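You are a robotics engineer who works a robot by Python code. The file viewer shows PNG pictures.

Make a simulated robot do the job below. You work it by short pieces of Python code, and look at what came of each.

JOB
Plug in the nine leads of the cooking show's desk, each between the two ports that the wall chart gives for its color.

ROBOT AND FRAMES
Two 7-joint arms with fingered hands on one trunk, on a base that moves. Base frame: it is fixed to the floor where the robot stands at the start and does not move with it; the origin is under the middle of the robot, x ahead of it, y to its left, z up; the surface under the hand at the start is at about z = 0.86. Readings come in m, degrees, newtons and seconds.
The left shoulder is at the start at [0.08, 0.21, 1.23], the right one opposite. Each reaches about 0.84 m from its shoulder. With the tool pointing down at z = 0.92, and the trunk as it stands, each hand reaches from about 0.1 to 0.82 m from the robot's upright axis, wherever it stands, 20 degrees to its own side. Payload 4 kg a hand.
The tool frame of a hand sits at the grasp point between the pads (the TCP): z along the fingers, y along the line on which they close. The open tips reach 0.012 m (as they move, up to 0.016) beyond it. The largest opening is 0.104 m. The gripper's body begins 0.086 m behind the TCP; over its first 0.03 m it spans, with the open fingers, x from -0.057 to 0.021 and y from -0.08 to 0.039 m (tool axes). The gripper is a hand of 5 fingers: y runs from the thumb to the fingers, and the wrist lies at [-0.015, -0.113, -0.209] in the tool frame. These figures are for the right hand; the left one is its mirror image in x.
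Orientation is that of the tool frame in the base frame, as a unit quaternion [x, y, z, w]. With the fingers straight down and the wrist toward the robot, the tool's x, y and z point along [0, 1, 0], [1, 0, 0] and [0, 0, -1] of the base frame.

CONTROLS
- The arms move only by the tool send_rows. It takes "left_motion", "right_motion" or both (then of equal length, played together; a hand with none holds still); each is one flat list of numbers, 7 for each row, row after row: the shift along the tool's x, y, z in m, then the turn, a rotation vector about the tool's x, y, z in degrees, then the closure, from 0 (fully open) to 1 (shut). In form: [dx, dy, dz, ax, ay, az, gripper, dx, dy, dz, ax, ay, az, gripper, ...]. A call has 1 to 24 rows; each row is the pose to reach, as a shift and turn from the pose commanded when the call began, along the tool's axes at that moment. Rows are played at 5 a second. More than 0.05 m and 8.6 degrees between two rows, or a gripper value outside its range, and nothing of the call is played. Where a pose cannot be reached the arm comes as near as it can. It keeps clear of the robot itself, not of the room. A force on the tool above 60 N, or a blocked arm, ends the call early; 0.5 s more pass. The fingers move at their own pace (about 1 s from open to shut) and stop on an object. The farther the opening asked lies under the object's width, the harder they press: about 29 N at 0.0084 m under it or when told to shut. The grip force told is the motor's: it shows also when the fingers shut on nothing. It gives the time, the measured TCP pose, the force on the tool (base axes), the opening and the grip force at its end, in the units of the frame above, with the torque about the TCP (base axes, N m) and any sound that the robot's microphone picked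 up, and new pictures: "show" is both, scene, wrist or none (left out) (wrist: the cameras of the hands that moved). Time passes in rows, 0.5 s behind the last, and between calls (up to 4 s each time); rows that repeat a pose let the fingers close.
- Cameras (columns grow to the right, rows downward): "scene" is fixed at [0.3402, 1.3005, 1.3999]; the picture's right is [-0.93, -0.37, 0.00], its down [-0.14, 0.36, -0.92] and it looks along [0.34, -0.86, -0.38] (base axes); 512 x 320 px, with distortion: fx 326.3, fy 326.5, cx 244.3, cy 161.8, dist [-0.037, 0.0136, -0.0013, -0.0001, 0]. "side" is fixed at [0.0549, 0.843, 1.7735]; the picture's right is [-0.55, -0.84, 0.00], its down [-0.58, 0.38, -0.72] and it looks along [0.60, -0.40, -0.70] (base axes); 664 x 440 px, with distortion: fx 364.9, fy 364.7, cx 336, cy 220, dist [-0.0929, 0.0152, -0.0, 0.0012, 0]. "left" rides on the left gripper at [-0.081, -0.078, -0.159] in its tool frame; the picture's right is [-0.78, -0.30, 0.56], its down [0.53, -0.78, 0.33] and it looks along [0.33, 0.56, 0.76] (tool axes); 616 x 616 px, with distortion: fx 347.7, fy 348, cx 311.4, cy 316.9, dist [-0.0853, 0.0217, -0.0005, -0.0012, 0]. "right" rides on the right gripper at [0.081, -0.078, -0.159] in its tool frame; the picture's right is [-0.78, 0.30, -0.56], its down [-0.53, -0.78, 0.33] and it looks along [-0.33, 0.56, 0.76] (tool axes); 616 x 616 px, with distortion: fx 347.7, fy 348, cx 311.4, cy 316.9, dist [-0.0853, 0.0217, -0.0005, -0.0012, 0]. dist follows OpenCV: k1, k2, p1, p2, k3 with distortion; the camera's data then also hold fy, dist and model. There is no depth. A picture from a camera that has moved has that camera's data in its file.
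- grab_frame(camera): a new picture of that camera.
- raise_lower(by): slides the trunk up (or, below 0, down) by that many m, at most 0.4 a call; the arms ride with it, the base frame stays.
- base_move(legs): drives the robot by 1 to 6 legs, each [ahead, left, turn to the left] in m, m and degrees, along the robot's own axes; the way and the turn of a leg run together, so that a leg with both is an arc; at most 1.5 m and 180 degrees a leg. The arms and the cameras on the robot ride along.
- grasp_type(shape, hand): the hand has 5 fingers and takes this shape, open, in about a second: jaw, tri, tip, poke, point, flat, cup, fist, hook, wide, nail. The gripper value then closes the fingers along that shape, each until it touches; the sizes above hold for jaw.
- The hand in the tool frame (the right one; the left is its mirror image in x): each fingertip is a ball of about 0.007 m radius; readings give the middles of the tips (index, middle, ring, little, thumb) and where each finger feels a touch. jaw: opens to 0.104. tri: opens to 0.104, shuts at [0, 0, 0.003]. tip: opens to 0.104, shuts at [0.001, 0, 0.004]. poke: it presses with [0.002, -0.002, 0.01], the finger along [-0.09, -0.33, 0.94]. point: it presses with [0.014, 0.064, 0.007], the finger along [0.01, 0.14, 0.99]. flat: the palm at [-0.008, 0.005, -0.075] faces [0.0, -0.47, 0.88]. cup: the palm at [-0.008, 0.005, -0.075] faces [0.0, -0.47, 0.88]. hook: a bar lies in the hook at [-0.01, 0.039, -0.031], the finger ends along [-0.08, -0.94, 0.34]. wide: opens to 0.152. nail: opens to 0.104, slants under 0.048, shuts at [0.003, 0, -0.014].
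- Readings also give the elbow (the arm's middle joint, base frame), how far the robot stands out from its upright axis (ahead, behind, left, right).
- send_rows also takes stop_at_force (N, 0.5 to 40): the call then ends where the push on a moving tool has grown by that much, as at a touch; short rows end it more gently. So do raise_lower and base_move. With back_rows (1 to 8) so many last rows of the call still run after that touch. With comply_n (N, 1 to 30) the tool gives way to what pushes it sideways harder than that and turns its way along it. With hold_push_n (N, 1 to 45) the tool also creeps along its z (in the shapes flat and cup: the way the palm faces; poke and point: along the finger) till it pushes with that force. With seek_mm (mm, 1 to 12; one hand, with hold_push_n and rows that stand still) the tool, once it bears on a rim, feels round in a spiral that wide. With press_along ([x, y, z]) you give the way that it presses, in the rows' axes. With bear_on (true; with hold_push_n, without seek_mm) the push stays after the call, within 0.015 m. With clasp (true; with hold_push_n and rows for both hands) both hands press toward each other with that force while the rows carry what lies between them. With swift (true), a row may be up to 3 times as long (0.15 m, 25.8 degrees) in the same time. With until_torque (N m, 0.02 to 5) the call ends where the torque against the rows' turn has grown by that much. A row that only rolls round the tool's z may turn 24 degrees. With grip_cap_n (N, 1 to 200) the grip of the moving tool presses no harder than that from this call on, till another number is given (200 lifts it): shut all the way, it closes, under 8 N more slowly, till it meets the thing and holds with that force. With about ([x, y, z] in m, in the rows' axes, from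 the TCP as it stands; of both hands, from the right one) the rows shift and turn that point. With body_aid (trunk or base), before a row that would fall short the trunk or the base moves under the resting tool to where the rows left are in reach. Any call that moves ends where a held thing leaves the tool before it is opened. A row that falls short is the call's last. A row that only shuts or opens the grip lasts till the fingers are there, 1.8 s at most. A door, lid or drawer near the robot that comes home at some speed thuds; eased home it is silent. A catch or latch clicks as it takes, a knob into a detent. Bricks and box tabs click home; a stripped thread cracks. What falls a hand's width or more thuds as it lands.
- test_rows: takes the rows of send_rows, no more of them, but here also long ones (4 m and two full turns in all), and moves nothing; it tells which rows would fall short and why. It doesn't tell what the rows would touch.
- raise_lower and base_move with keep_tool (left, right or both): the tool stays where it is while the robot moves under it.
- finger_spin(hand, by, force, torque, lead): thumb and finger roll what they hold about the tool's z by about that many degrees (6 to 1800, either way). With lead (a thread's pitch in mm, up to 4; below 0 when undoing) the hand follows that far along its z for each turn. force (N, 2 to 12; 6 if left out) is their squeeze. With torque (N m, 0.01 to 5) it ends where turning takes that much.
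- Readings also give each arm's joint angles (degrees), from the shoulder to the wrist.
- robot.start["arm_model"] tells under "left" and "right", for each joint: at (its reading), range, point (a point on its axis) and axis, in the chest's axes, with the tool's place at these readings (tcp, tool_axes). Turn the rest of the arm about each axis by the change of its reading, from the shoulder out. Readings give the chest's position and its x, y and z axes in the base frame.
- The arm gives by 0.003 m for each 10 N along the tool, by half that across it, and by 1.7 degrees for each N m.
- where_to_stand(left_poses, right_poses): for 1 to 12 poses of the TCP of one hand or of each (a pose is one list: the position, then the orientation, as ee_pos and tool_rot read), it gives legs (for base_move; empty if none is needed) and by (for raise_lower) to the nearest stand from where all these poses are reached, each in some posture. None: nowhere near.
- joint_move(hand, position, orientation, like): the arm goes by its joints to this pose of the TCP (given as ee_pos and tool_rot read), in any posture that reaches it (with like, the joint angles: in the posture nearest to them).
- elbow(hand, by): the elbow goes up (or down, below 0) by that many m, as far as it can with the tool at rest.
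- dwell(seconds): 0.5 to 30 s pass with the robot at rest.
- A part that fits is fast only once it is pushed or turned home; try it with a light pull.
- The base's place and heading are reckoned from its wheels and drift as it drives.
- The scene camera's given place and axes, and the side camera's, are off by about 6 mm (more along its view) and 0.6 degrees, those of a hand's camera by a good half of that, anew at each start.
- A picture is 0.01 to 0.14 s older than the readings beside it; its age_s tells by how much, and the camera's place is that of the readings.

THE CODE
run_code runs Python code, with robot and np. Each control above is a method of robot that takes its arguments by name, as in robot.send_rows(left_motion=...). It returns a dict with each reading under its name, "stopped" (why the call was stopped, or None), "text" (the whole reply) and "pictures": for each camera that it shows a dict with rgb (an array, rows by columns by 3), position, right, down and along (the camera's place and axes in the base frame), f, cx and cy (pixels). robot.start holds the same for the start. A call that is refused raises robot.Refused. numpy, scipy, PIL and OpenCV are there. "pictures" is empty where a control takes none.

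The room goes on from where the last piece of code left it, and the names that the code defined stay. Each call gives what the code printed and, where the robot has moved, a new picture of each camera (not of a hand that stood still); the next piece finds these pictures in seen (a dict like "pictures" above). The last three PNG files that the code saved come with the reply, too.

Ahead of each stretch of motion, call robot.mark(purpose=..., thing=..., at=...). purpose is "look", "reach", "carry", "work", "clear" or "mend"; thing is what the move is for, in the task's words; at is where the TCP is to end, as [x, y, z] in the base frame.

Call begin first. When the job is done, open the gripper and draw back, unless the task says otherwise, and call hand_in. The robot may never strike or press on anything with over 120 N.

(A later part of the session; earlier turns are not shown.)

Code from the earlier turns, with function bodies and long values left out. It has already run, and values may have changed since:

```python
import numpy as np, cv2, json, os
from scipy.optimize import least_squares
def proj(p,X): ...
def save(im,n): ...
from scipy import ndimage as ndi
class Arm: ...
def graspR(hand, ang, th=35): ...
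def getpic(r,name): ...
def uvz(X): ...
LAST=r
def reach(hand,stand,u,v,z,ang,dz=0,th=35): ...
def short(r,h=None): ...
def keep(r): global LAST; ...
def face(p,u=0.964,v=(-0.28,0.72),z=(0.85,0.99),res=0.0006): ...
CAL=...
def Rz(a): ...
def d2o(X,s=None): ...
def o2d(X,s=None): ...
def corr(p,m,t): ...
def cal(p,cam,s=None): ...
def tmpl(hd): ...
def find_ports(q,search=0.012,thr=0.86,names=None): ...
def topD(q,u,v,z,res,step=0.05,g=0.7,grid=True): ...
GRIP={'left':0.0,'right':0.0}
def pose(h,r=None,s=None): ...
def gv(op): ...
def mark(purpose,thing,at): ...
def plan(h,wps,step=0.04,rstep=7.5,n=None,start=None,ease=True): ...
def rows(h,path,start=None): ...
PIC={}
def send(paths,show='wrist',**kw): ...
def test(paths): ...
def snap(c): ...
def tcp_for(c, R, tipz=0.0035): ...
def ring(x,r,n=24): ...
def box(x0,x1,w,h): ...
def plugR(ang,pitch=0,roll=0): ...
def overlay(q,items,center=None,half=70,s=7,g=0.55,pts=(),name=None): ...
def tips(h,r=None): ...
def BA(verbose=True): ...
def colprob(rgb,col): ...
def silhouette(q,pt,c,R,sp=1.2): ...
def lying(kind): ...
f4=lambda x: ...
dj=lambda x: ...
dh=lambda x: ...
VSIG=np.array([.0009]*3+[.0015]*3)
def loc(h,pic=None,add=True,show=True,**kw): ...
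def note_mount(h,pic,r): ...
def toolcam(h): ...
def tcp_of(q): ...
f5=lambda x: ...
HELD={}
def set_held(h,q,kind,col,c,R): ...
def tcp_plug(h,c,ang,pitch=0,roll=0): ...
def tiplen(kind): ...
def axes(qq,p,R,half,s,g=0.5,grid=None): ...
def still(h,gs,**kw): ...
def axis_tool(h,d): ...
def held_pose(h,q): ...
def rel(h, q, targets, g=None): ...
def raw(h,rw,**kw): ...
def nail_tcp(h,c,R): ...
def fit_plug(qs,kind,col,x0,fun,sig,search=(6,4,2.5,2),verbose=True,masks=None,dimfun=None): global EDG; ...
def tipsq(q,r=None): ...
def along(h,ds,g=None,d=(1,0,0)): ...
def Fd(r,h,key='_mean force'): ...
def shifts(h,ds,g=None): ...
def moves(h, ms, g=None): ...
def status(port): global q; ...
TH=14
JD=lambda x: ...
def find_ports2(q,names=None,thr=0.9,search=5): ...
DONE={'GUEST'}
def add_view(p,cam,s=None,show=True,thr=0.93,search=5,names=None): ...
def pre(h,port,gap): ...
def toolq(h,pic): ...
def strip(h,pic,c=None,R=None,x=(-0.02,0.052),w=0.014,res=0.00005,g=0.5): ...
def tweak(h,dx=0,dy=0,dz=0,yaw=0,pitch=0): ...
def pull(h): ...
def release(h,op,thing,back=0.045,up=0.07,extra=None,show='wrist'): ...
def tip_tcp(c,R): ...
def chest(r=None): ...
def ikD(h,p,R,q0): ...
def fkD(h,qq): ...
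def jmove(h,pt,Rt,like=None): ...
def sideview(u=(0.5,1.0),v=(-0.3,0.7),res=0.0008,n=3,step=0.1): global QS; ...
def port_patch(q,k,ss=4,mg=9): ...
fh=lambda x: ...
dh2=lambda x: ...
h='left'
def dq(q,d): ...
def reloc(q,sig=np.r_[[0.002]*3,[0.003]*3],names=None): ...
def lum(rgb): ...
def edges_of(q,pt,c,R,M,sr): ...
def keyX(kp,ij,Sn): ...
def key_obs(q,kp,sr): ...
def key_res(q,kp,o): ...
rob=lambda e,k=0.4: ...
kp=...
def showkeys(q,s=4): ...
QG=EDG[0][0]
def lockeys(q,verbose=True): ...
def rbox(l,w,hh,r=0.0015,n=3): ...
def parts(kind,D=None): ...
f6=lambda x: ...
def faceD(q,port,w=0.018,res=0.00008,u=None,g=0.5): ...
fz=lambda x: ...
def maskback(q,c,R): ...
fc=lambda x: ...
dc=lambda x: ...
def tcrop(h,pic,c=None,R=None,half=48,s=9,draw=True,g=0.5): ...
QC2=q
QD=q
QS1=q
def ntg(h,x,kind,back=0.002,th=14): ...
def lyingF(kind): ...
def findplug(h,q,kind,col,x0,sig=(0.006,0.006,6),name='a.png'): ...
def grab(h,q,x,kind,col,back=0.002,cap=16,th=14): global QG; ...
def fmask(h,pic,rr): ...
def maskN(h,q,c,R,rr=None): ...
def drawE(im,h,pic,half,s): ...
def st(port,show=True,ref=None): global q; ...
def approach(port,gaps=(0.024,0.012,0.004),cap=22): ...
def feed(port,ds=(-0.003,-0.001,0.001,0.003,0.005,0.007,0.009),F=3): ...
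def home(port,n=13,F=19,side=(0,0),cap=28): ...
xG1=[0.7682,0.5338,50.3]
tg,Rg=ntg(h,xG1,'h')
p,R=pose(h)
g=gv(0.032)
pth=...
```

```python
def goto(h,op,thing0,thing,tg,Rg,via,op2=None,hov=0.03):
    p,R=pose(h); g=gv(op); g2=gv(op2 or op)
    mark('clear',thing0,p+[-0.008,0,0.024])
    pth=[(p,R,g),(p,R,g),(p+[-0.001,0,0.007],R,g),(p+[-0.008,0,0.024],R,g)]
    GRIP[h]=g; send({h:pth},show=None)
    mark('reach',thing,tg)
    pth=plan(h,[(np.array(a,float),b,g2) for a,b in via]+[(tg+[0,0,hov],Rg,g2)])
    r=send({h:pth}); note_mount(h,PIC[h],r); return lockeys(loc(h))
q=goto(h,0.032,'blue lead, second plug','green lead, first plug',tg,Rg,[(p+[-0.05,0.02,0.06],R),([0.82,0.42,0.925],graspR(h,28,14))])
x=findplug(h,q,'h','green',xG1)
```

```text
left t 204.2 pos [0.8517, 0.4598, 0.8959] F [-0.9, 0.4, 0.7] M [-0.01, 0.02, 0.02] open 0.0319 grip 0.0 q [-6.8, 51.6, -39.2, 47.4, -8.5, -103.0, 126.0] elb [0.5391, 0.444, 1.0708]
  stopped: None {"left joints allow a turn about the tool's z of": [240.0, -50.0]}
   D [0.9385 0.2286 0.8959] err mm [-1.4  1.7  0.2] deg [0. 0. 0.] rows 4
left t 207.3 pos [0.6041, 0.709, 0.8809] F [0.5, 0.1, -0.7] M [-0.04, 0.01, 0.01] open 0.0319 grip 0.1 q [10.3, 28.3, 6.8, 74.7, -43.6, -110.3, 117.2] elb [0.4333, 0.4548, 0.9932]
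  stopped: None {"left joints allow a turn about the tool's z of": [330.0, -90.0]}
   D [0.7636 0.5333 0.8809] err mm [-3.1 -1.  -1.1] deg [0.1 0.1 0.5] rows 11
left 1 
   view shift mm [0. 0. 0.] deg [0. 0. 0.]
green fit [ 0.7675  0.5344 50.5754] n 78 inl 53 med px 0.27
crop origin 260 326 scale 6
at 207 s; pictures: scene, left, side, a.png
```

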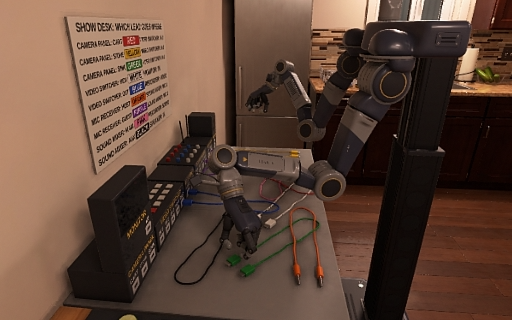

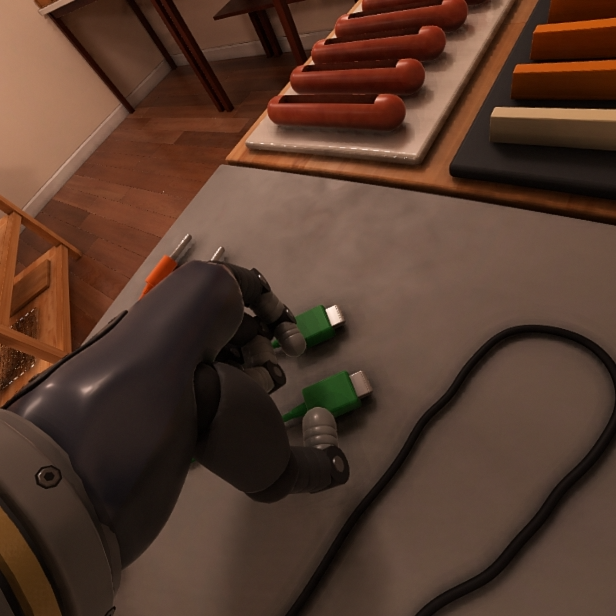

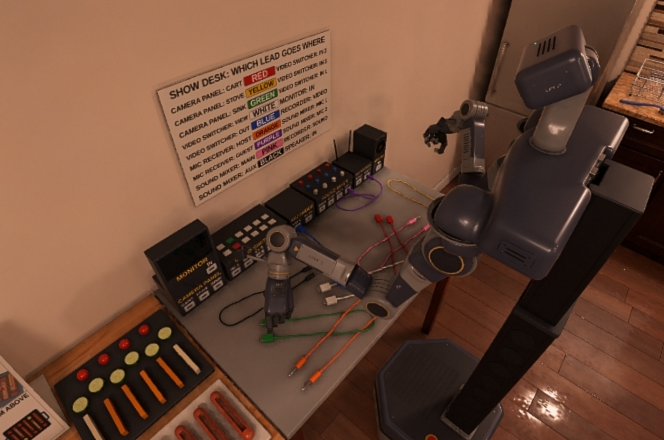

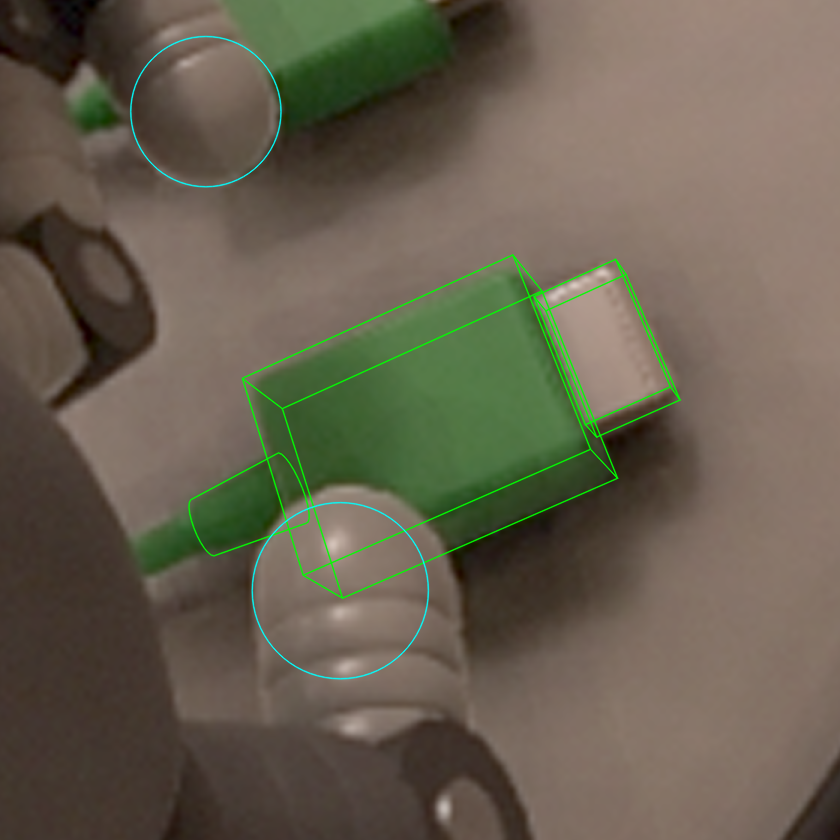

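```python
def grab(h,q,x,kind,col,back=0.002,cap=16,th=14,op=None,side=0.0,hz=0.002):
    global QG
    tg,Rg=ntg(h,x,kind,back,th); tg=tg+Rg[:,1]*side; p,R=tcp_of(q); g=GRIP[h] if op is None else gv(op); dz=p[2]-tg[2]
    T=[(tg+[0,0,max(0.65*dz,0.017)],Rg),(tg+[0,0,0.012],Rg),(tg+[0,0,0.005],Rg),(tg+[0,0,hz],Rg)]
    r=raw(h,rel(h,q,T,g))
    r=still(h,[g,g,1,1,1],hold_push_n=3,press_along=axis_tool(h,[0,0,-1]),grip_cap_n=cap); note_mount(h,PIC[h],r)
    q=loc(h,add=False); q=lockeys(q); QG=q
    f=lyingF(kind); c,R=f(x)
    x2=fit_plug(q,'r' if kind=='h' else 'j',col,x,f,[0.002,0.002,3],search=(4,2.5,2),masks=[maskN(h,q,c,R) if kind=='h' else fmask(h,q,LAST)])
    c,R=f(x2); set_held(h,q,kind,col,c,R); hf,s=(56,8) if kind=='h' else (64,7); save(drawE(tcrop(h,q,half=hf,s=s),h,q,hf,s),'a.png'); return q
q=grab(h,q,x,'h','green',op=0.027,side=-0.001)
```

```text
left t 208.5 pos [0.6075, 0.7091, 0.8539] F [-0.4, 0.2, 0.6] M [-0.05, 0.01, 0.04] open 0.0283 grip 0.0 q [10.1, 27.7, 7.5, 70.2, -42.4, -106.4, 120.4] elb [0.4312, 0.45, 0.9944]
  stopped: None {'left_touch': [[0.0014, 0.0421, -0.0217], None, None, None, None], "left joints allow a turn about the tool's z of": [330.0, -80.0]}
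   D [0.7669 0.5325 0.8539] F desk [-0.3  0.3  0.6]
left t 210.2 pos [0.6078, 0.7089, 0.8534] F [-0.4, -0.5, 3.5] M [0.0, 0.01, -0.05] open 0.0165 grip 15.9 q [10.0, 27.7, 7.5, 70.0, -42.4, -106.3, 120.5] elb [0.4312, 0.45, 0.9944]
  stopped: None {'left_mean force': [0.33, -0.11, 2.78], 'left_touch': [[0.0011, 0.0098, -0.0085], None, None, None, [-0.0011, -0.0111, -0.0113]], 'right_mean force': [-0.14, -0.07, -0.19], "left joints allow a turn about the tool's z of": [330.0, -80.0]}
   D [0.7671 0.5322 0.8534] tips [-0.0035, 0.0147, -0.0144] [-0.0026, -0.0169, -0.0156]
left 1 
   view shift mm [0. 0. 0.] deg [0. 0. 0.]
green fit [ 0.7679  0.5328 51.3985] n 75 inl 51 med px 0.38
in hand: centre [ -3.8  -0.5 -11.9] skew yaw,pitch(-up),roll [ 0.7 -0.3  0.1]
at 210 s; pictures: scene, left, side, a.png
```

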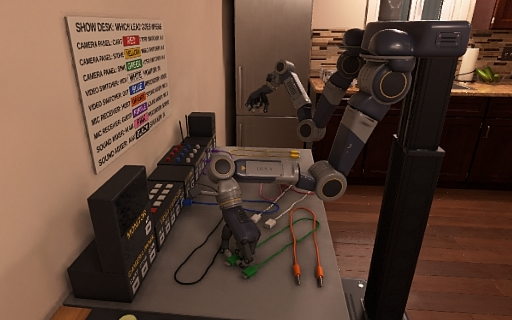

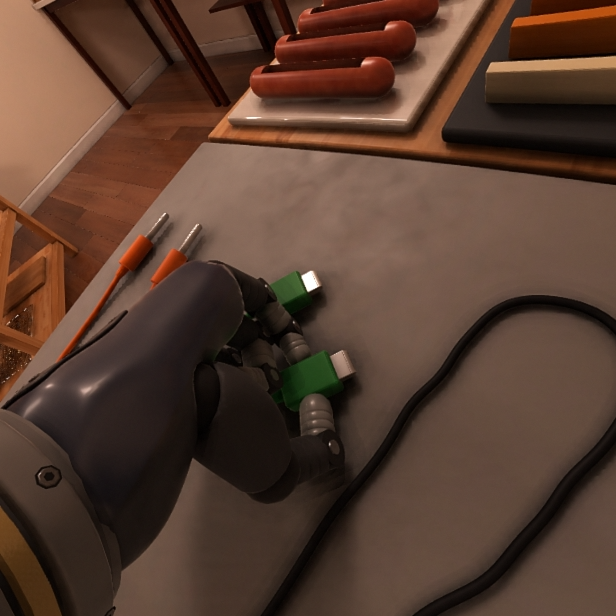

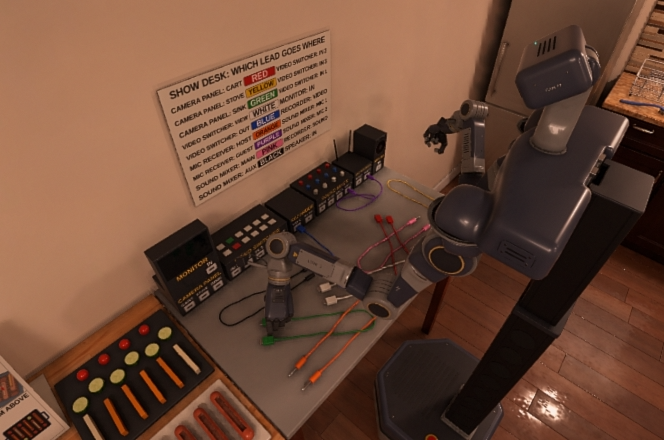

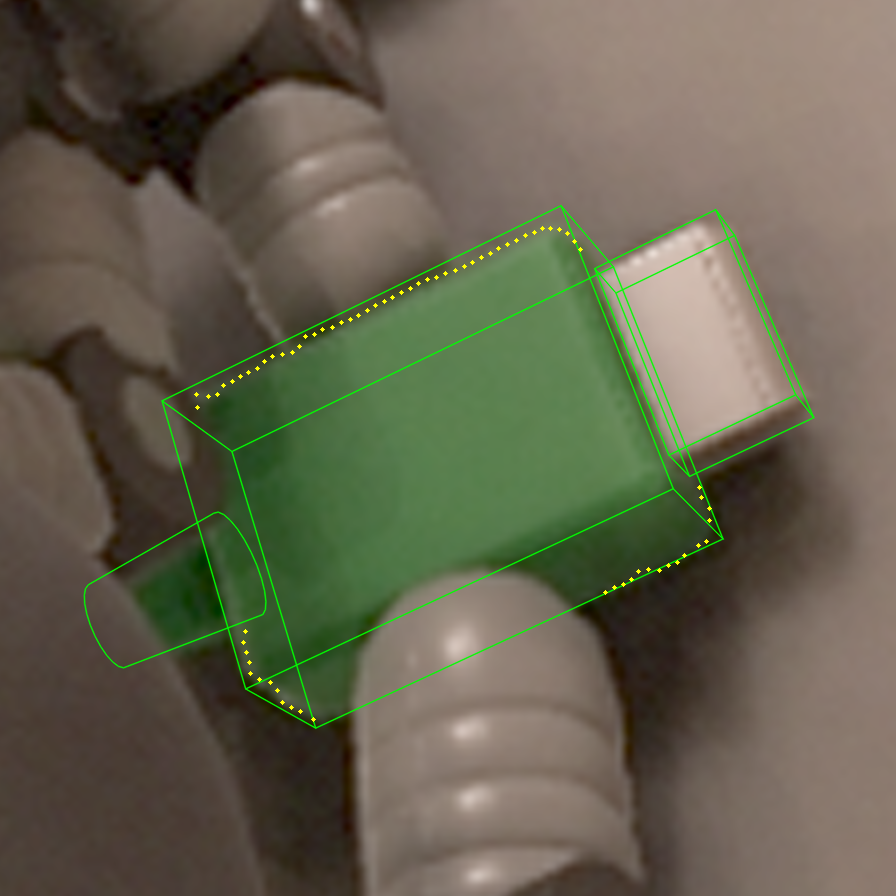

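```python
def carry(port,W,gap=0.036,thing=None):
    global pth
    cp=pre(h,port,gap); st0=tcp_of(q)
    pth=plan(h,[tcp_plug(h,np.array(w[0],float),*w[1:])+(1,) for w in W+[(cp+[-0.012,0,0.007],0),(cp,0)]],start=st0)
    mark('carry',thing or '%s lead, plug to %s'%(HELD[h]['col'],port),pth[-1][0])
    p0,R0=pose(h); dR=R0@st0[1].T
    pth=[(p_+(p0-st0[0]),R_,g_) for p_,R_,g_ in pth]
    r=send({h:pth}); note_mount(h,PIC[h],r); st(port,ref=QG); save(sideview(),'b.png'); return r
c,Rp=held_pose(h,q)
r=carry('IN1',[(c+[0.002,0.002,0.018],49),([0.83,0.525,0.905],22)])
```

```text
left t 212.5 pos [0.7502, 0.7045, 0.8703] F [0.2, -0.5, -0.7] M [-0.04, -0.01, 0.03] open 0.0159 grip 7.3 q [10.4, 31.0, -1.2, 68.3, -34.2, -80.7, 85.2] elb [0.4444, 0.4612, 1.0019]
  stopped: None {'left_touch': [[-0.0015, 0.0103, -0.0102], None, None, None, [-0.0014, -0.0107, -0.0133]], "left joints allow a turn about the tool's z of": [200.0, -80.0]}
   D [0.9035 0.4912 0.8703] err mm [-0.   1.6 -1.3] deg [ 0.4 -0.3 -0.3] rows 9
left 1 IN2(-0.7,2.4|0.95)
   view shift mm [0.7 0.7 0.2] deg [ 0.02  0.01 -0.01]
   keys n 175 med 0.29 shift mm [-0.  -0.  -0.3] [ 0.   -0.01  0.  ]
  depth,v,z [-35.4   0.9  -0.2] ypr [-0.2 -0.2  0.2] F,M (array([ 0.06, -0.53, -0.7 ]), array([-0.041,  0.001,  0.03 ])) heard None tips [-0.003, 0.0147, -0.0124] [-0.0026, -0.0169, -0.0156]
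at 213 s; pictures: scene, left, side, a.png, b.png
```

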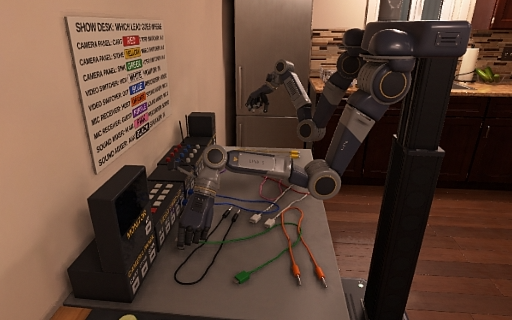

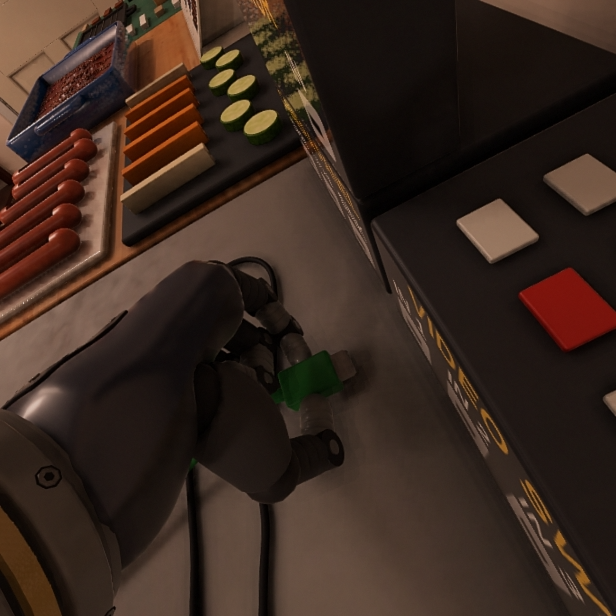

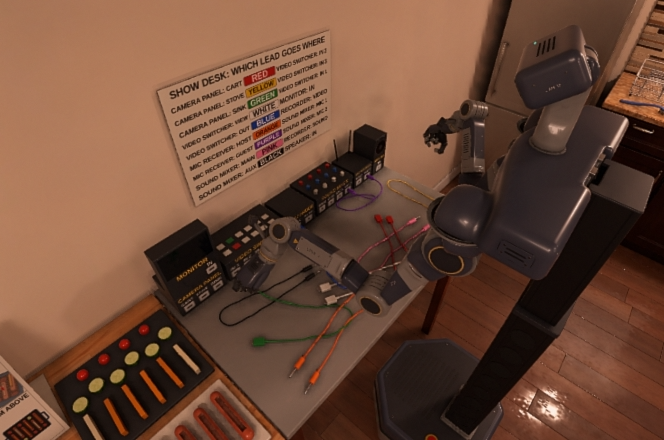

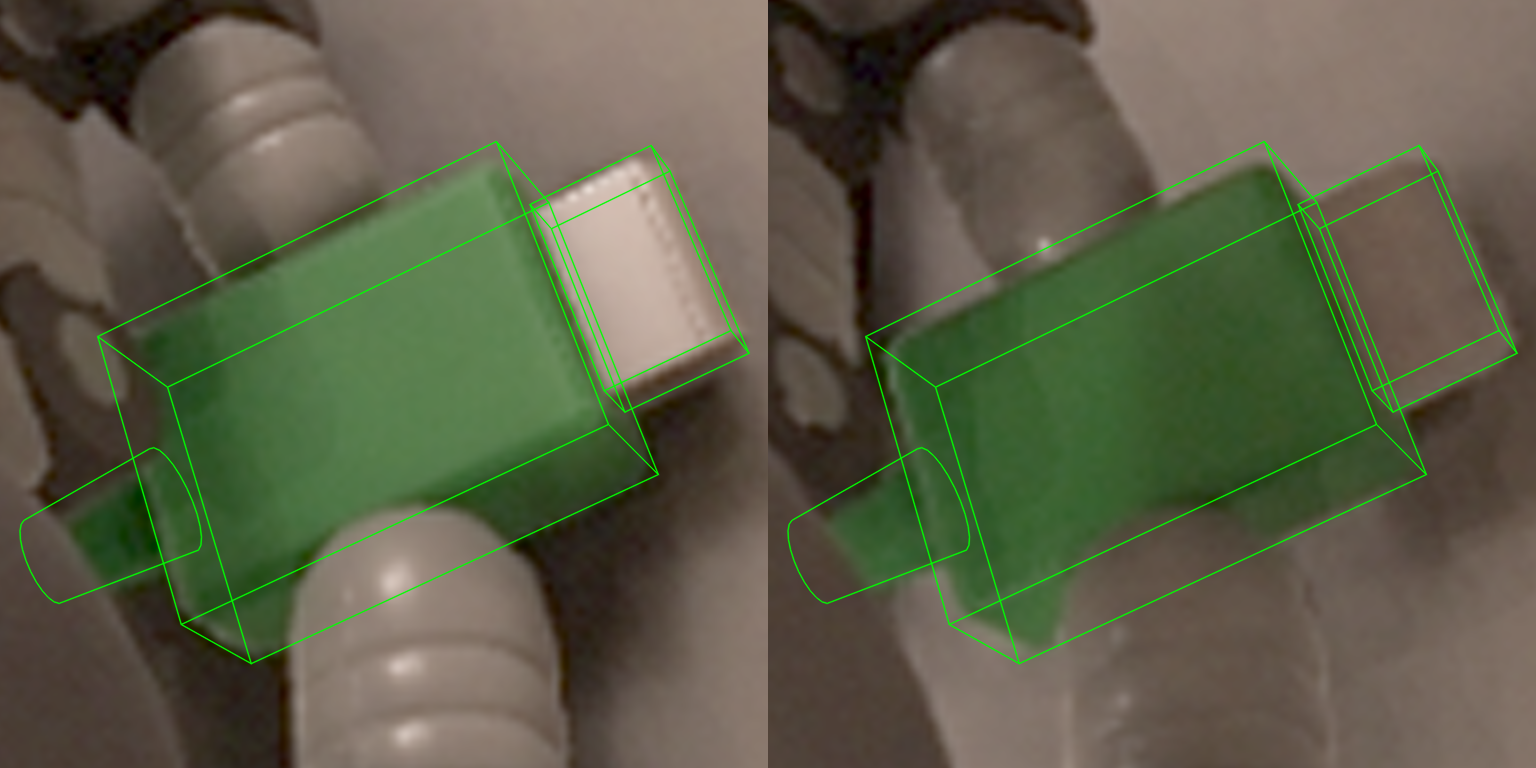

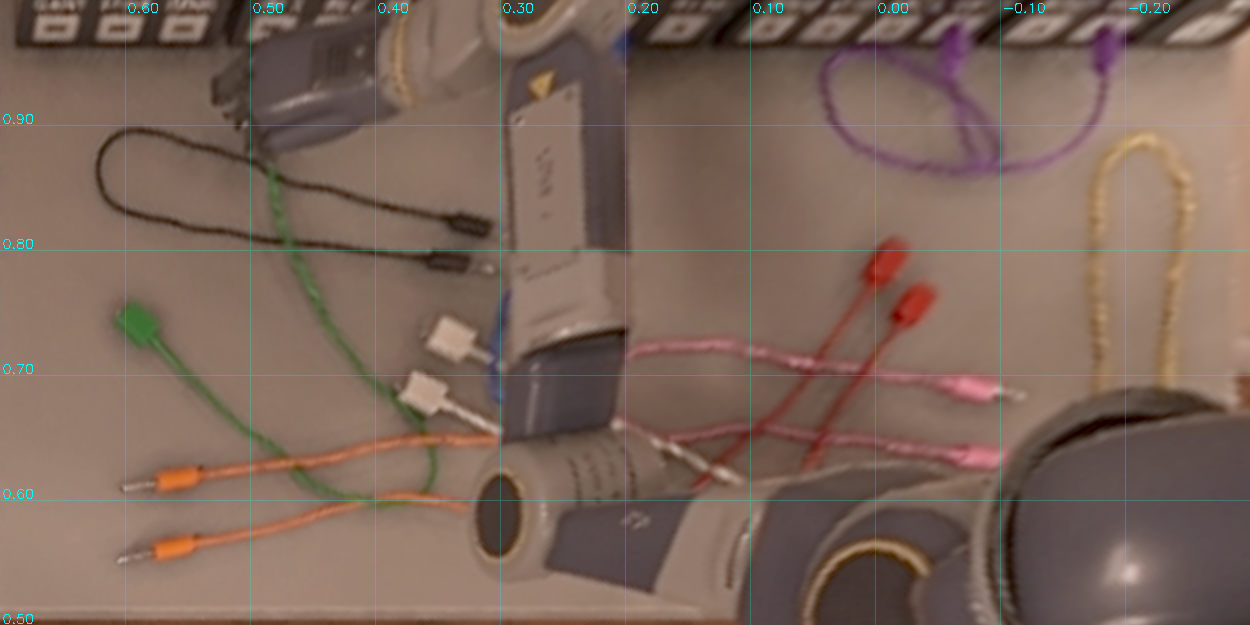

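```python
KEYS=[(i,j) for i in (0,1) for j in range(6)]
def key_obs(q,kp,sr):
    f=q['rgb'].astype(np.float32); Ms={0:lum(q['rgb']),1:ndi.gaussian_filter(f[...,0],0.4),2:ndi.gaussian_filter(f[...,1],0.4)}; IJ=[];SS=[];NN=[];EE=[]
    ext=np.array([kp[4]/2,kp[5]/2,(kp[6]-kp[7])/2]); pt=box(-1,1,2,2)*ext
    for ij in KEYS:
        c=keyX(kp,np.array([ij]),np.zeros((1,3)))[0]; d=c-q['position']
        if d@q['along']<0.05 or d@q['along']/np.linalg.norm(d)<0.62: continue
        uv=proj(q,c)
        if uv.min()<2 or uv.max()>614: continue
        S,N,E=edges_of(q,pt,c,np.eye(3),Ms[0 if ij[1]!=4 else 1+ij[0]],sr)
        IJ+=[ij]*len(S); SS.append(S/ext); NN.append(N); EE.append(E)
    if not IJ: return None
    return np.array(IJ),np.vstack(SS),np.vstack(NN),np.vstack(EE)
def upz(h): H=HELD[h]; return float(H['c']@graspR(h,0,TH).T[:,2])
print(upz(h)); tweak(h,dx=0.0002,dz=0.0116-upz(h)); print(upz(h))
st('IN1'); approach('IN1')
```

```text
0.012442869888792202
0.01160118044385543
left 1 IN2(-0.7,2.4|0.95)
   view shift mm [0.7 0.7 0.2] deg [ 0.02  0.01 -0.01]
   keys n 461 med 0.3 shift mm [ 0.4  0.5 -1.1] [ 0.01 -0.02 -0.02]
  depth,v,z [-34.7   1.6  -1.9] ypr [-0.2 -0.2  0.2] F,M (array([ 0.06, -0.53, -0.7 ]), array([-0.041,  0.001,  0.03 ])) heard None tips [-0.003, 0.0147, -0.0124] [-0.0026, -0.0169, -0.0156]
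left t 213.6 pos [0.7815, 0.7098, 0.8729] F [-0.4, -0.1, 0.1] M [-0.03, 0.03, -0.01] open 0.0159 grip 10.2 q [9.6, 37.7, -1.1, 59.0, -34.1, -79.3, 87.1] elb [0.4712, 0.4695, 1.02]
  stopped: None {'left_touch': [[-0.0027, 0.0088, -0.011], None, None, None, [-0.0013, -0.0114, -0.0115]], "left joints allow a turn about the tool's z of": [170.0, -60.0]}
   D [0.9352 0.4882 0.8729] F desk [-0.4  0.   0.1]
left 1 
   view shift mm [0. 0. 0.] deg [0. 0. 0.]
   keys n 995 med 0.38 shift mm [-0.   0.4  0.1] [-0.01  0.01 -0.02]
  depth,v,z [-3.8 -0.4  1.5] ypr [-0.2  0.3 -0.2] F,M (array([-0.41,  0.01,  0.1 ]), array([-0.021,  0.037, -0.01 ])) heard None tips [-0.0045, 0.0148, -0.0134] [-0.0028, -0.0162, -0.0152]
at 214 s; pictures: scene, left, side, a.png
```

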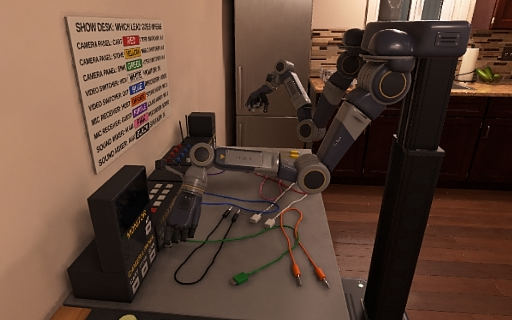

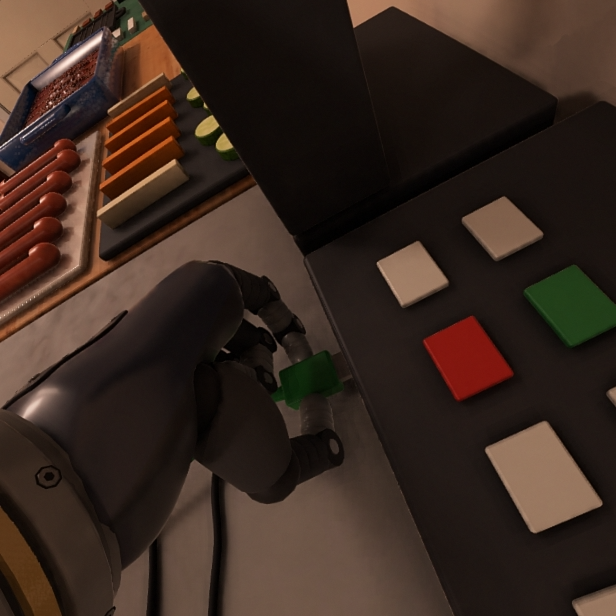

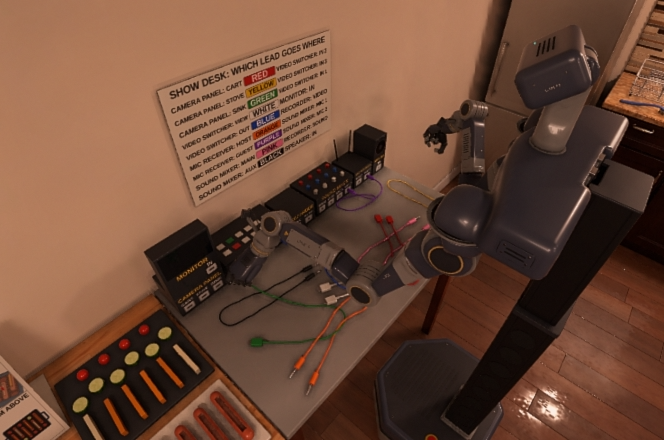

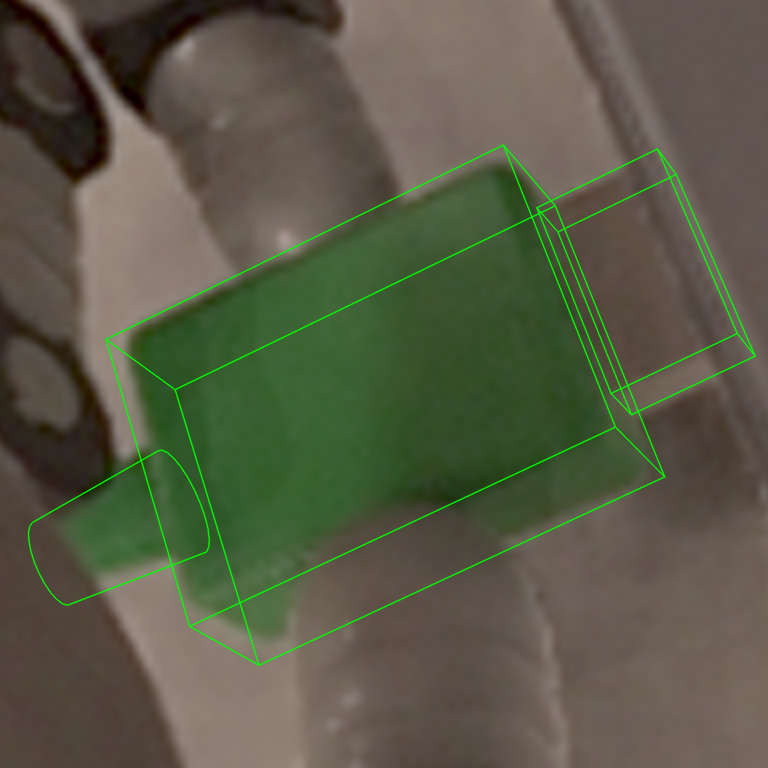

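```python
_colprob=colprob
def colprob(rgb,col):
    x=rgb.astype(np.float32); R,G,B=x[...,0],x[...,1],x[...,2]
    if col=='green': return (G-R*0.80)/40
    if col=='blue': return (B-R*0.70)/60
    if col=='red': return (R-1.27*G)/80
    if col=='yellow': return (G-1.15*B)/60
    return _colprob(rgb,col)
def inhand(h,pic,rr=None,show=True):
    H=HELD[h]; c0_,R0_=H['c'].copy(),H['R'].copy(); qt=toolq(h,pic)
    f=lambda x:(c0_+R0_@x[:3],R0_@plugR(x[3],x[4]))
    M=maskN(h,qt,c0_,R0_,rr)
    if 'h' in pic:
        uv=proj(pic,np.array([[0.9635,pic['position'][1]-0.0,0.9365],[0.9635,pic['position'][1]+0.2,0.9365],[1.05,pic['position'][1]+0.2,0.9365],[1.05,pic['position'][1],0.9365]]))
        if h=='left' and pic['position'][0]>0.964 and np.abs(uv).max()<3000: cv2.fillConvexPoly(M,uv.round().astype(np.int32),1)
    x=fit_plug(qt,'r',H['col'],[0]*5,f,[0.002,0.002,0.0001,4,8],masks=[M],search=(3,2,2),verbose=False)
    E=EDG[0]; c,R=f(x); tip=R0_.T@(c+R[:,0]*tiplen('h')-c0_-R0_[:,0]*tiplen('h'))
    print('  in hand d mm',(x[:3]*1e3).round(1),'yaw,pitch',x[3:].round(1),'tip',(tip*1e3).round(1),'n',len(E[1]))
    return x,drawE(tcrop(h,pic,c,R,half=44,s=7),h,pic,44,7)
xa,ia=inhand(h,QG); xb,ib=inhand(h,q); xc,ic=inhand(h,seen['left'] if False else PIC[h])
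save(np.hstack([ia,ib]),'a.png'); save(showkeys(q),'b.png')
```

```text
in hand d mm [-0.9  0.4  0. ] yaw,pitch [ 0.6 -1.5] tip [-0.9  0.6 -0.6] n 57
  in hand d mm [-0.1 -0.2  0. ] yaw,pitch [-0.1 -1.5] tip [-0.1 -0.2 -0.6] n 86
  in hand d mm [-0.1 -0.2  0. ] yaw,pitch [-0.1 -1.5] tip [-0.1 -0.2 -0.6] n 86
at 214 s; pictures: a.png, b.png
```

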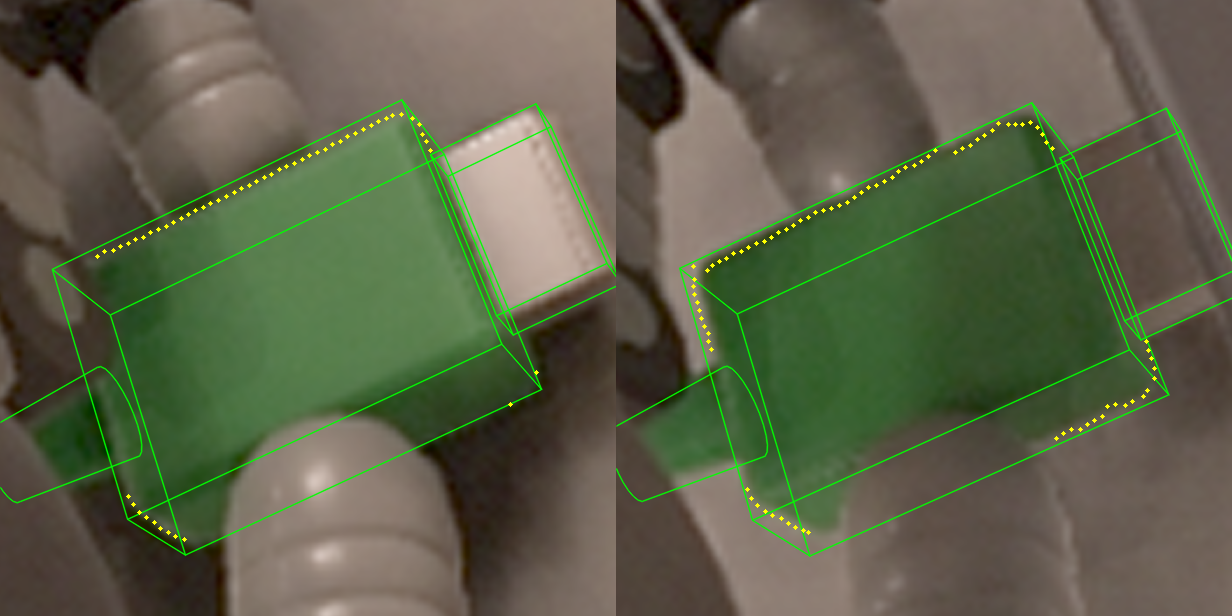

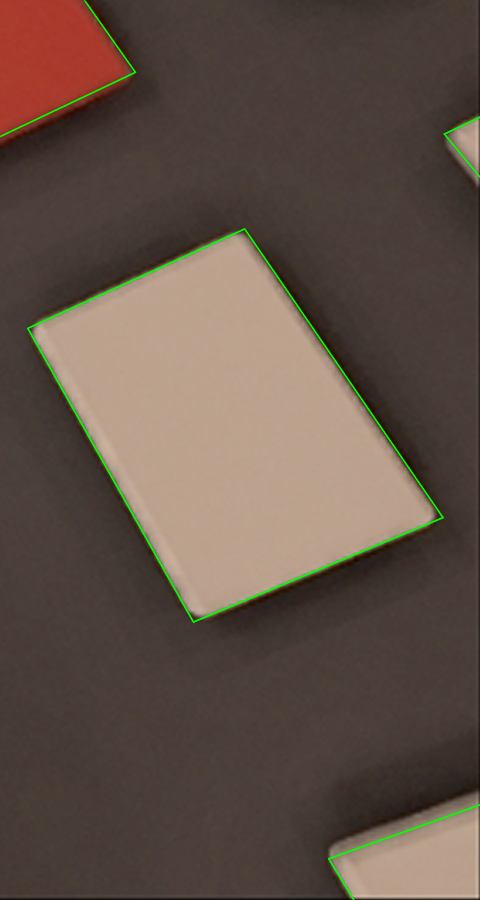

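```python
def lockeys(q,verbose=True):
    d=np.zeros(8); sg=np.r_[VSIG,0.0004,0.0004]
    def K(d): kk=kp.copy(); kk[7]=kk[6]-1e-5; kk[4]+=d[6]; kk[5]+=d[7]; return kk
    for sr in (4,2.5,2):
        o=key_obs(dq(q,d[:6]),K(d),sr)
        if o is None or len(o[0])<150: return q
        d=least_squares(lambda d:np.r_[rob(key_res(dq(q,d[:6]),K(d),o))*0.25,d/sg],d,x_scale=sg).x
    q2=dq(q,d[:6])
    if verbose: print('   keys n',len(o[0]),'med',np.median(abs(key_res(q2,K(d),o))).round(2),'shift mm',((q2['position']-q['position'])*1e3).round(1),np.degrees(d[3:6]).round(2),'size',(d[6:]*1e3).round(2))
    return q2
st('IN1')
for nm,qq in (('QD',QD),('QC2',QC2),('QS1',QS1)): print(nm); lockeys(qq)
```

```text
left 1 
   view shift mm [0. 0. 0.] deg [0. 0. 0.]
   keys n 1029 med 0.18 shift mm [ 0.1  0.4 -0. ] [-0.04 -0.07 -0.07] size [-0.3 -0. ]
  depth,v,z [-3.9 -0.5  1.4] ypr [-0.1  0.3 -0.2] F,M (array([-0.41,  0.01,  0.1 ]), array([-0.021,  0.037, -0.01 ])) heard None tips [-0.0045, 0.0148, -0.0134] [-0.0028, -0.0162, -0.0152]
QD
   keys n 1256 med 0.12 shift mm [-0.1  0.2 -0.2] [ 0.01 -0.   -0.01] size [-0.26 -0.21]
QC2
   keys n 1296 med 0.1 shift mm [ 0.1 -0.   0.1] [-0.04 -0.   -0.02] size [ 0.18 -0.2 ]
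QS1
   keys n 1080 med 0.11 shift mm [-0.  -0.2  0.5] [-0.07  0.   -0.04] size [ 0.27 -0.14]
at 214 s; pictures: a.png
```

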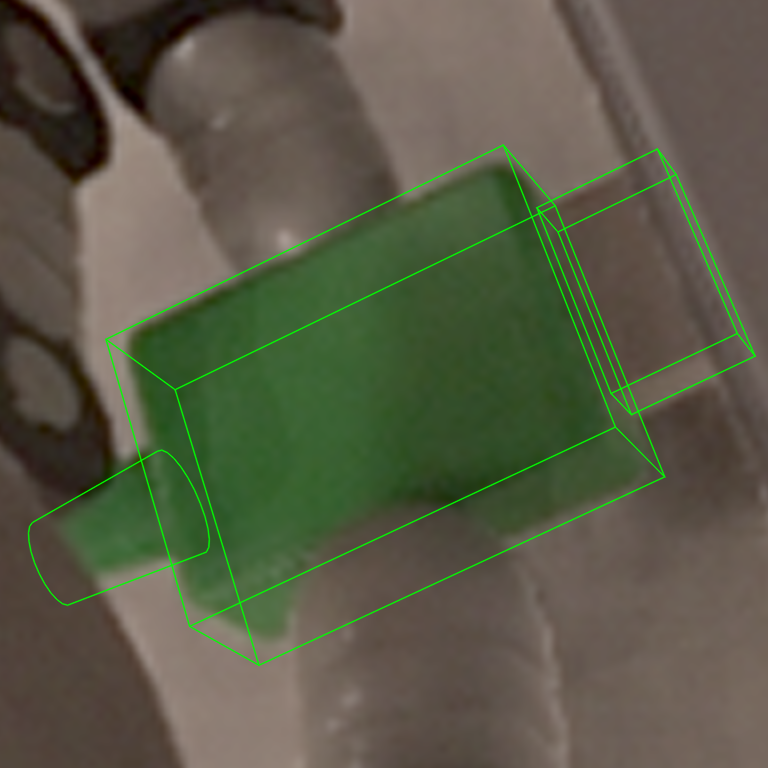

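```python
print({k:np.round(v_,4).tolist() for k,v_ in CAL['port'].items()})
tweak(h,pitch=-1.0,dy=0.0001)
r=feed('IN1')
```

```text
{'CART': [0.964, 0.6584, 0.883], 'STOVE': [0.964, 0.6084, 0.883], 'SINK': [0.964, 0.5584, 0.8831], 'IN1': [0.964, 0.4893, 0.8831], 'IN2': [0.964, 0.4413, 0.8831], 'IN3': [0.964, 0.3933, 0.883], 'VIEW': [0.964, 0.3452, 0.883], 'OUT': [0.964, 0.2971, 0.883], 'VIDEO': [0.9639, 0.2261, 0.8831], 'SOUND': [0.9639, 0.17, 0.8831], 'MAIN': [0.964, 0.1, 0.8831], 'AUX': [0.964, 0.052, 0.8831], 'MIC1': [0.964, 0.004, 0.883], 'MIC2': [0.9641, -0.044, 0.883], 'HOST': [0.9639, -0.1112, 0.8832], 'GUEST': [0.964, -0.1632, 0.8831], 'SPK': [0.9641, -0.2421, 0.8829], 'MON': [0.964, 0.5584, 0.9629]}
  tip error [-3.9 -0.4  0.9]
left t 215.2 pos [0.7852, 0.7119, 0.8712] F [-0.6, -1.8, -0.6] M [0.03, -0.05, -0.02] open 0.0154 grip 13.1 q [9.5, 38.6, -1.1, 57.3, -34.2, -78.6, 87.6] elb [0.474, 0.4714, 1.0227]
  stopped: stopped in row 5 (left hand): the force on the tool changed by as much as was asked; the commanded pose now lies on the row's line, as far along as the tool got {'left_touch': [[-0.0014, 0.0108, -0.0106], None, None, None, [-0.0012, -0.0112, -0.0123]], "left joints allow a turn about the tool's z of": [170.0, -50.0], 'stopped in row 5 (left hand)': "the force on the tool changed by as much as was asked; the commanded pose now lies on the row's line, as far along as the tool got"}
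   D [0.9393 0.4893 0.8712] F desk [-1.  -1.6 -0.6]
left 1 
   view shift mm [0. 0. 0.] deg [0. 0. 0.]
   keys n 1055 med 0.18 shift mm [0.8 0.6 0.1] [-0.02 -0.07 -0.08] size [-0.34  0.  ]
  depth,v,z [ 0.9 -0.4 -0.1] ypr [-0.2  1.3 -0.2] F,M (array([-1.04, -1.58, -0.6 ]), array([ 0.016, -0.056, -0.02 ])) heard None tips [-0.0029, 0.0159, -0.0134] [-0.0028, -0.0162, -0.0152]
at 215 s; pictures: scene, left, side, a.png
```

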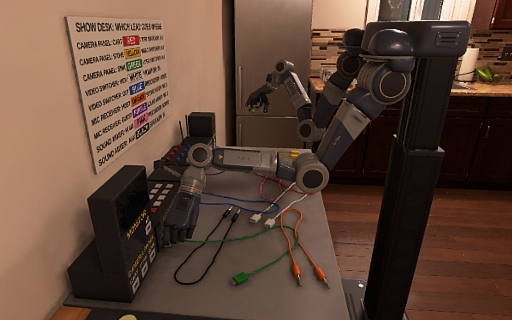

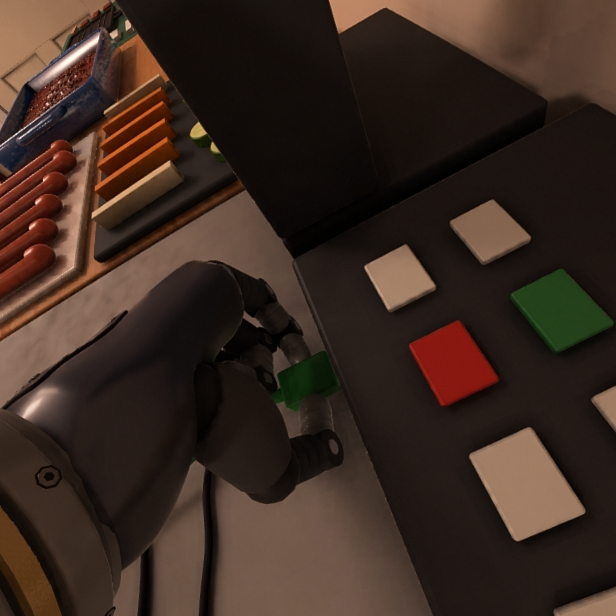

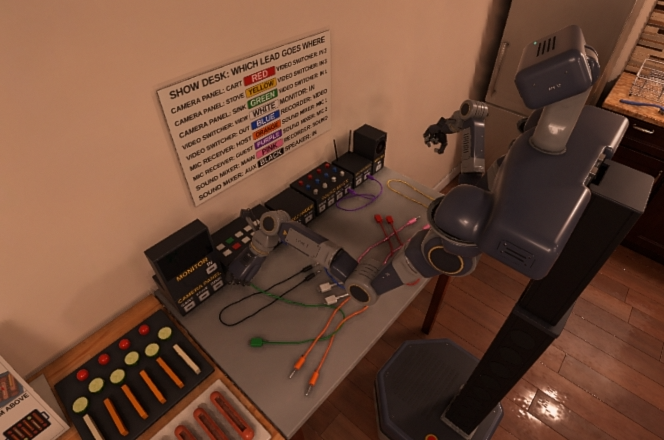

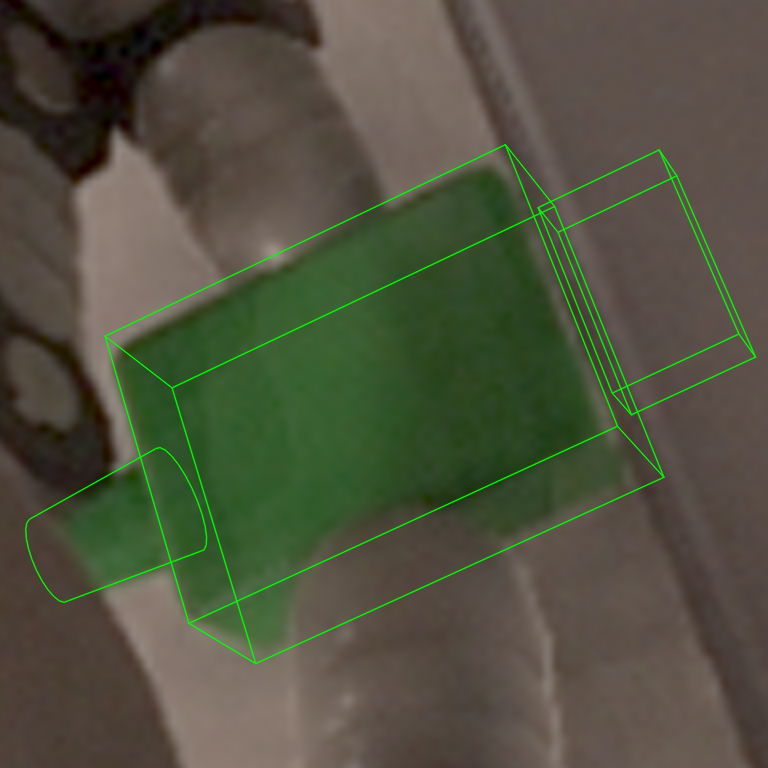

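```python
r=home('IN1',n=6,F=12,side=(-0.0003,0),cap=26)
```

```text
left t 216.7 pos [0.7891, 0.7139, 0.869] F [-10.2, -2.0, -0.8] M [0.08, -0.11, 0.02] open 0.015 grip 25.9 q [9.5, 40.1, -1.1, 54.6, -34.4, -78.2, 88.3] elb [0.4814, 0.4755, 1.0255]
  stopped: None {'left_mean force': [-7.02, -1.5, -0.88], 'left_touch': [[0.0007, 0.0104, -0.009], None, None, None, [0.0001, -0.0109, -0.0105]], 'right_mean force': [-0.09, 0.0, -0.06], "left joints allow a turn about the tool's z of": [170.0, -50.0]}
   D [0.9436 0.4902 0.869 ] F desk [-10.4   0.7  -0.8]
left 1 
   view shift mm [0. 0. 0.] deg [0. 0. 0.]
   keys n 1096 med 0.2 shift mm [0.1 0.1 0.8] [-0.02 -0.06 -0.05] size [-0.34  0.04]
  depth,v,z [ 4.8  1.4 -1.3] ypr [ 0.2  1.5 -0.4] F,M (array([-7.17,  0.36, -0.88]), array([ 0.049, -0.127,  0.02 ])) heard None tips [-0.0029, 0.0159, -0.0134] [-0.0018, -0.0161, -0.0152]
at 217 s; pictures: scene, left, side, a.png
```

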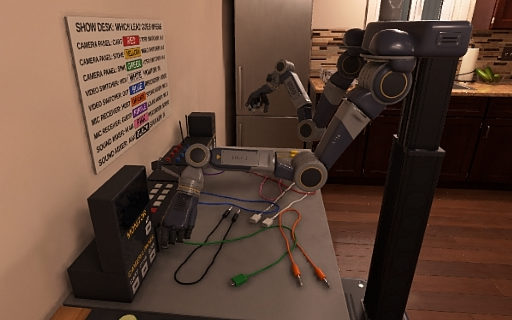

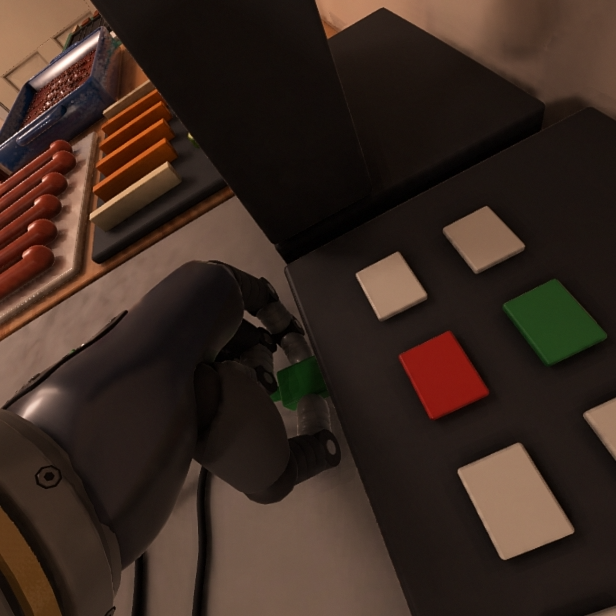

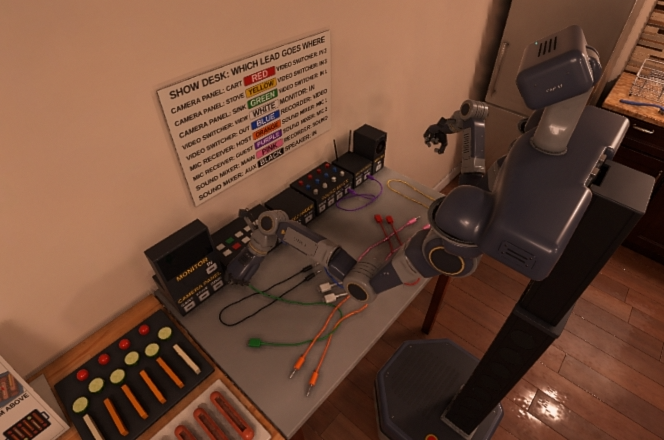

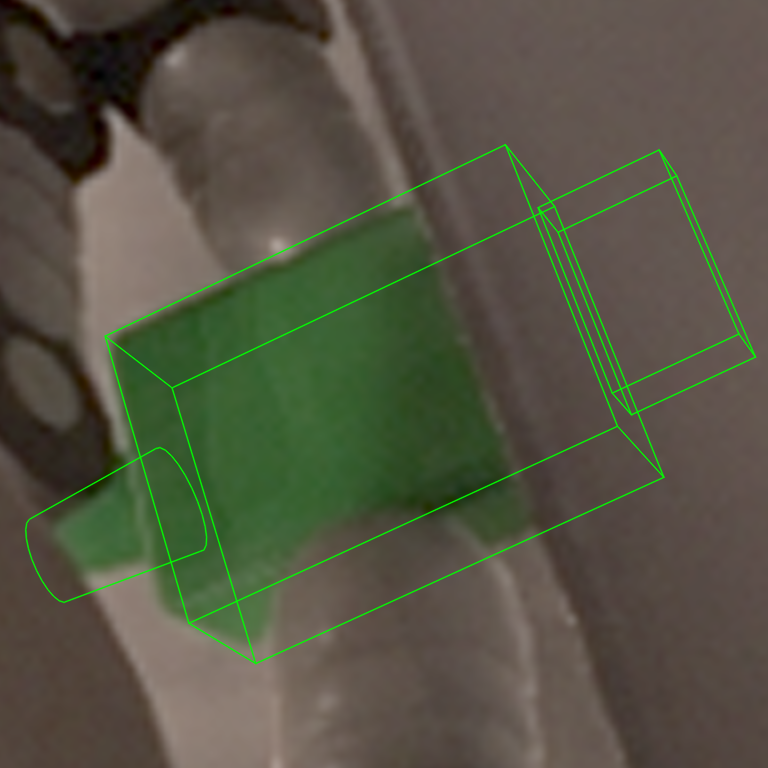

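```python
r=home('IN1',n=10,F=19,side=(-0.001,0.0012))
if r.get('heard')=='snap': r=pull(h); DONE.add('IN1')
```

```text
left t 218.9 pos [0.7965, 0.7154, 0.8713] F [-17.1, -6.0, 1.6] M [0.05, -0.15, 0.1] open 0.0149 grip 28.0 q [9.2, 42.2, -1.1, 51.3, -34.6, -77.7, 89.2] elb [0.4881, 0.4758, 1.0343]
  stopped: None {'left_mean force': [-13.84, -4.19, 0.11], 'left_touch': [[0.0016, 0.0099, -0.0087], None, None, None, [0.0024, -0.0109, -0.0098]], 'right_mean force': [-0.01, -0.01, -0.08], "left joints allow a turn about the tool's z of": [160.0, -40.0], 'heard': 'snap'}
   D [0.9511 0.4898 0.8713] F desk [-18.1  -1.4   1.6]
left 1 
   view shift mm [0. 0. 0.] deg [0. 0. 0.]
   keys n 1167 med 0.25 shift mm [0.3 0.9 0.9] [-0.12 -0.01 -0.04] size [-0.19  0.33]
  depth,v,z [12.2 -0.3  0.8] ypr [ 0.4  1.7 -0.5] F,M (array([-14.45,  -0.48,   0.11]), array([ 0.01 , -0.158,  0.1  ])) heard snap tips [-0.0029, 0.0159, -0.0134] [-0.0018, -0.0161, -0.0152]
left t 220.3 pos [0.7923, 0.7129, 0.8719] F [4.5, 2.8, -1.3] M [-0.07, 0.08, 0.0] open 0.014 grip 27.9 q [9.2, 39.7, -1.0, 55.8, -34.4, -78.3, 88.3] elb [0.4825, 0.4727, 1.0286]
  stopped: None {'left_mean force': [-0.69, 0.56, -1.3], 'left_touch': [[-0.0003, 0.0102, -0.0105], None, None, None, [-0.0023, -0.0108, -0.0111]], 'right_mean force': [-0.06, 0.25, -0.02], "left joints allow a turn about the tool's z of": [170.0, -50.0]}
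   D [0.9464 0.4885 0.8719] F desk [ 5.1  1.5 -1.3]
pull [ 5.07  1.54 -1.3 ] moved mm -4.7
at 220 s; pictures: scene, left, side, a.png
```

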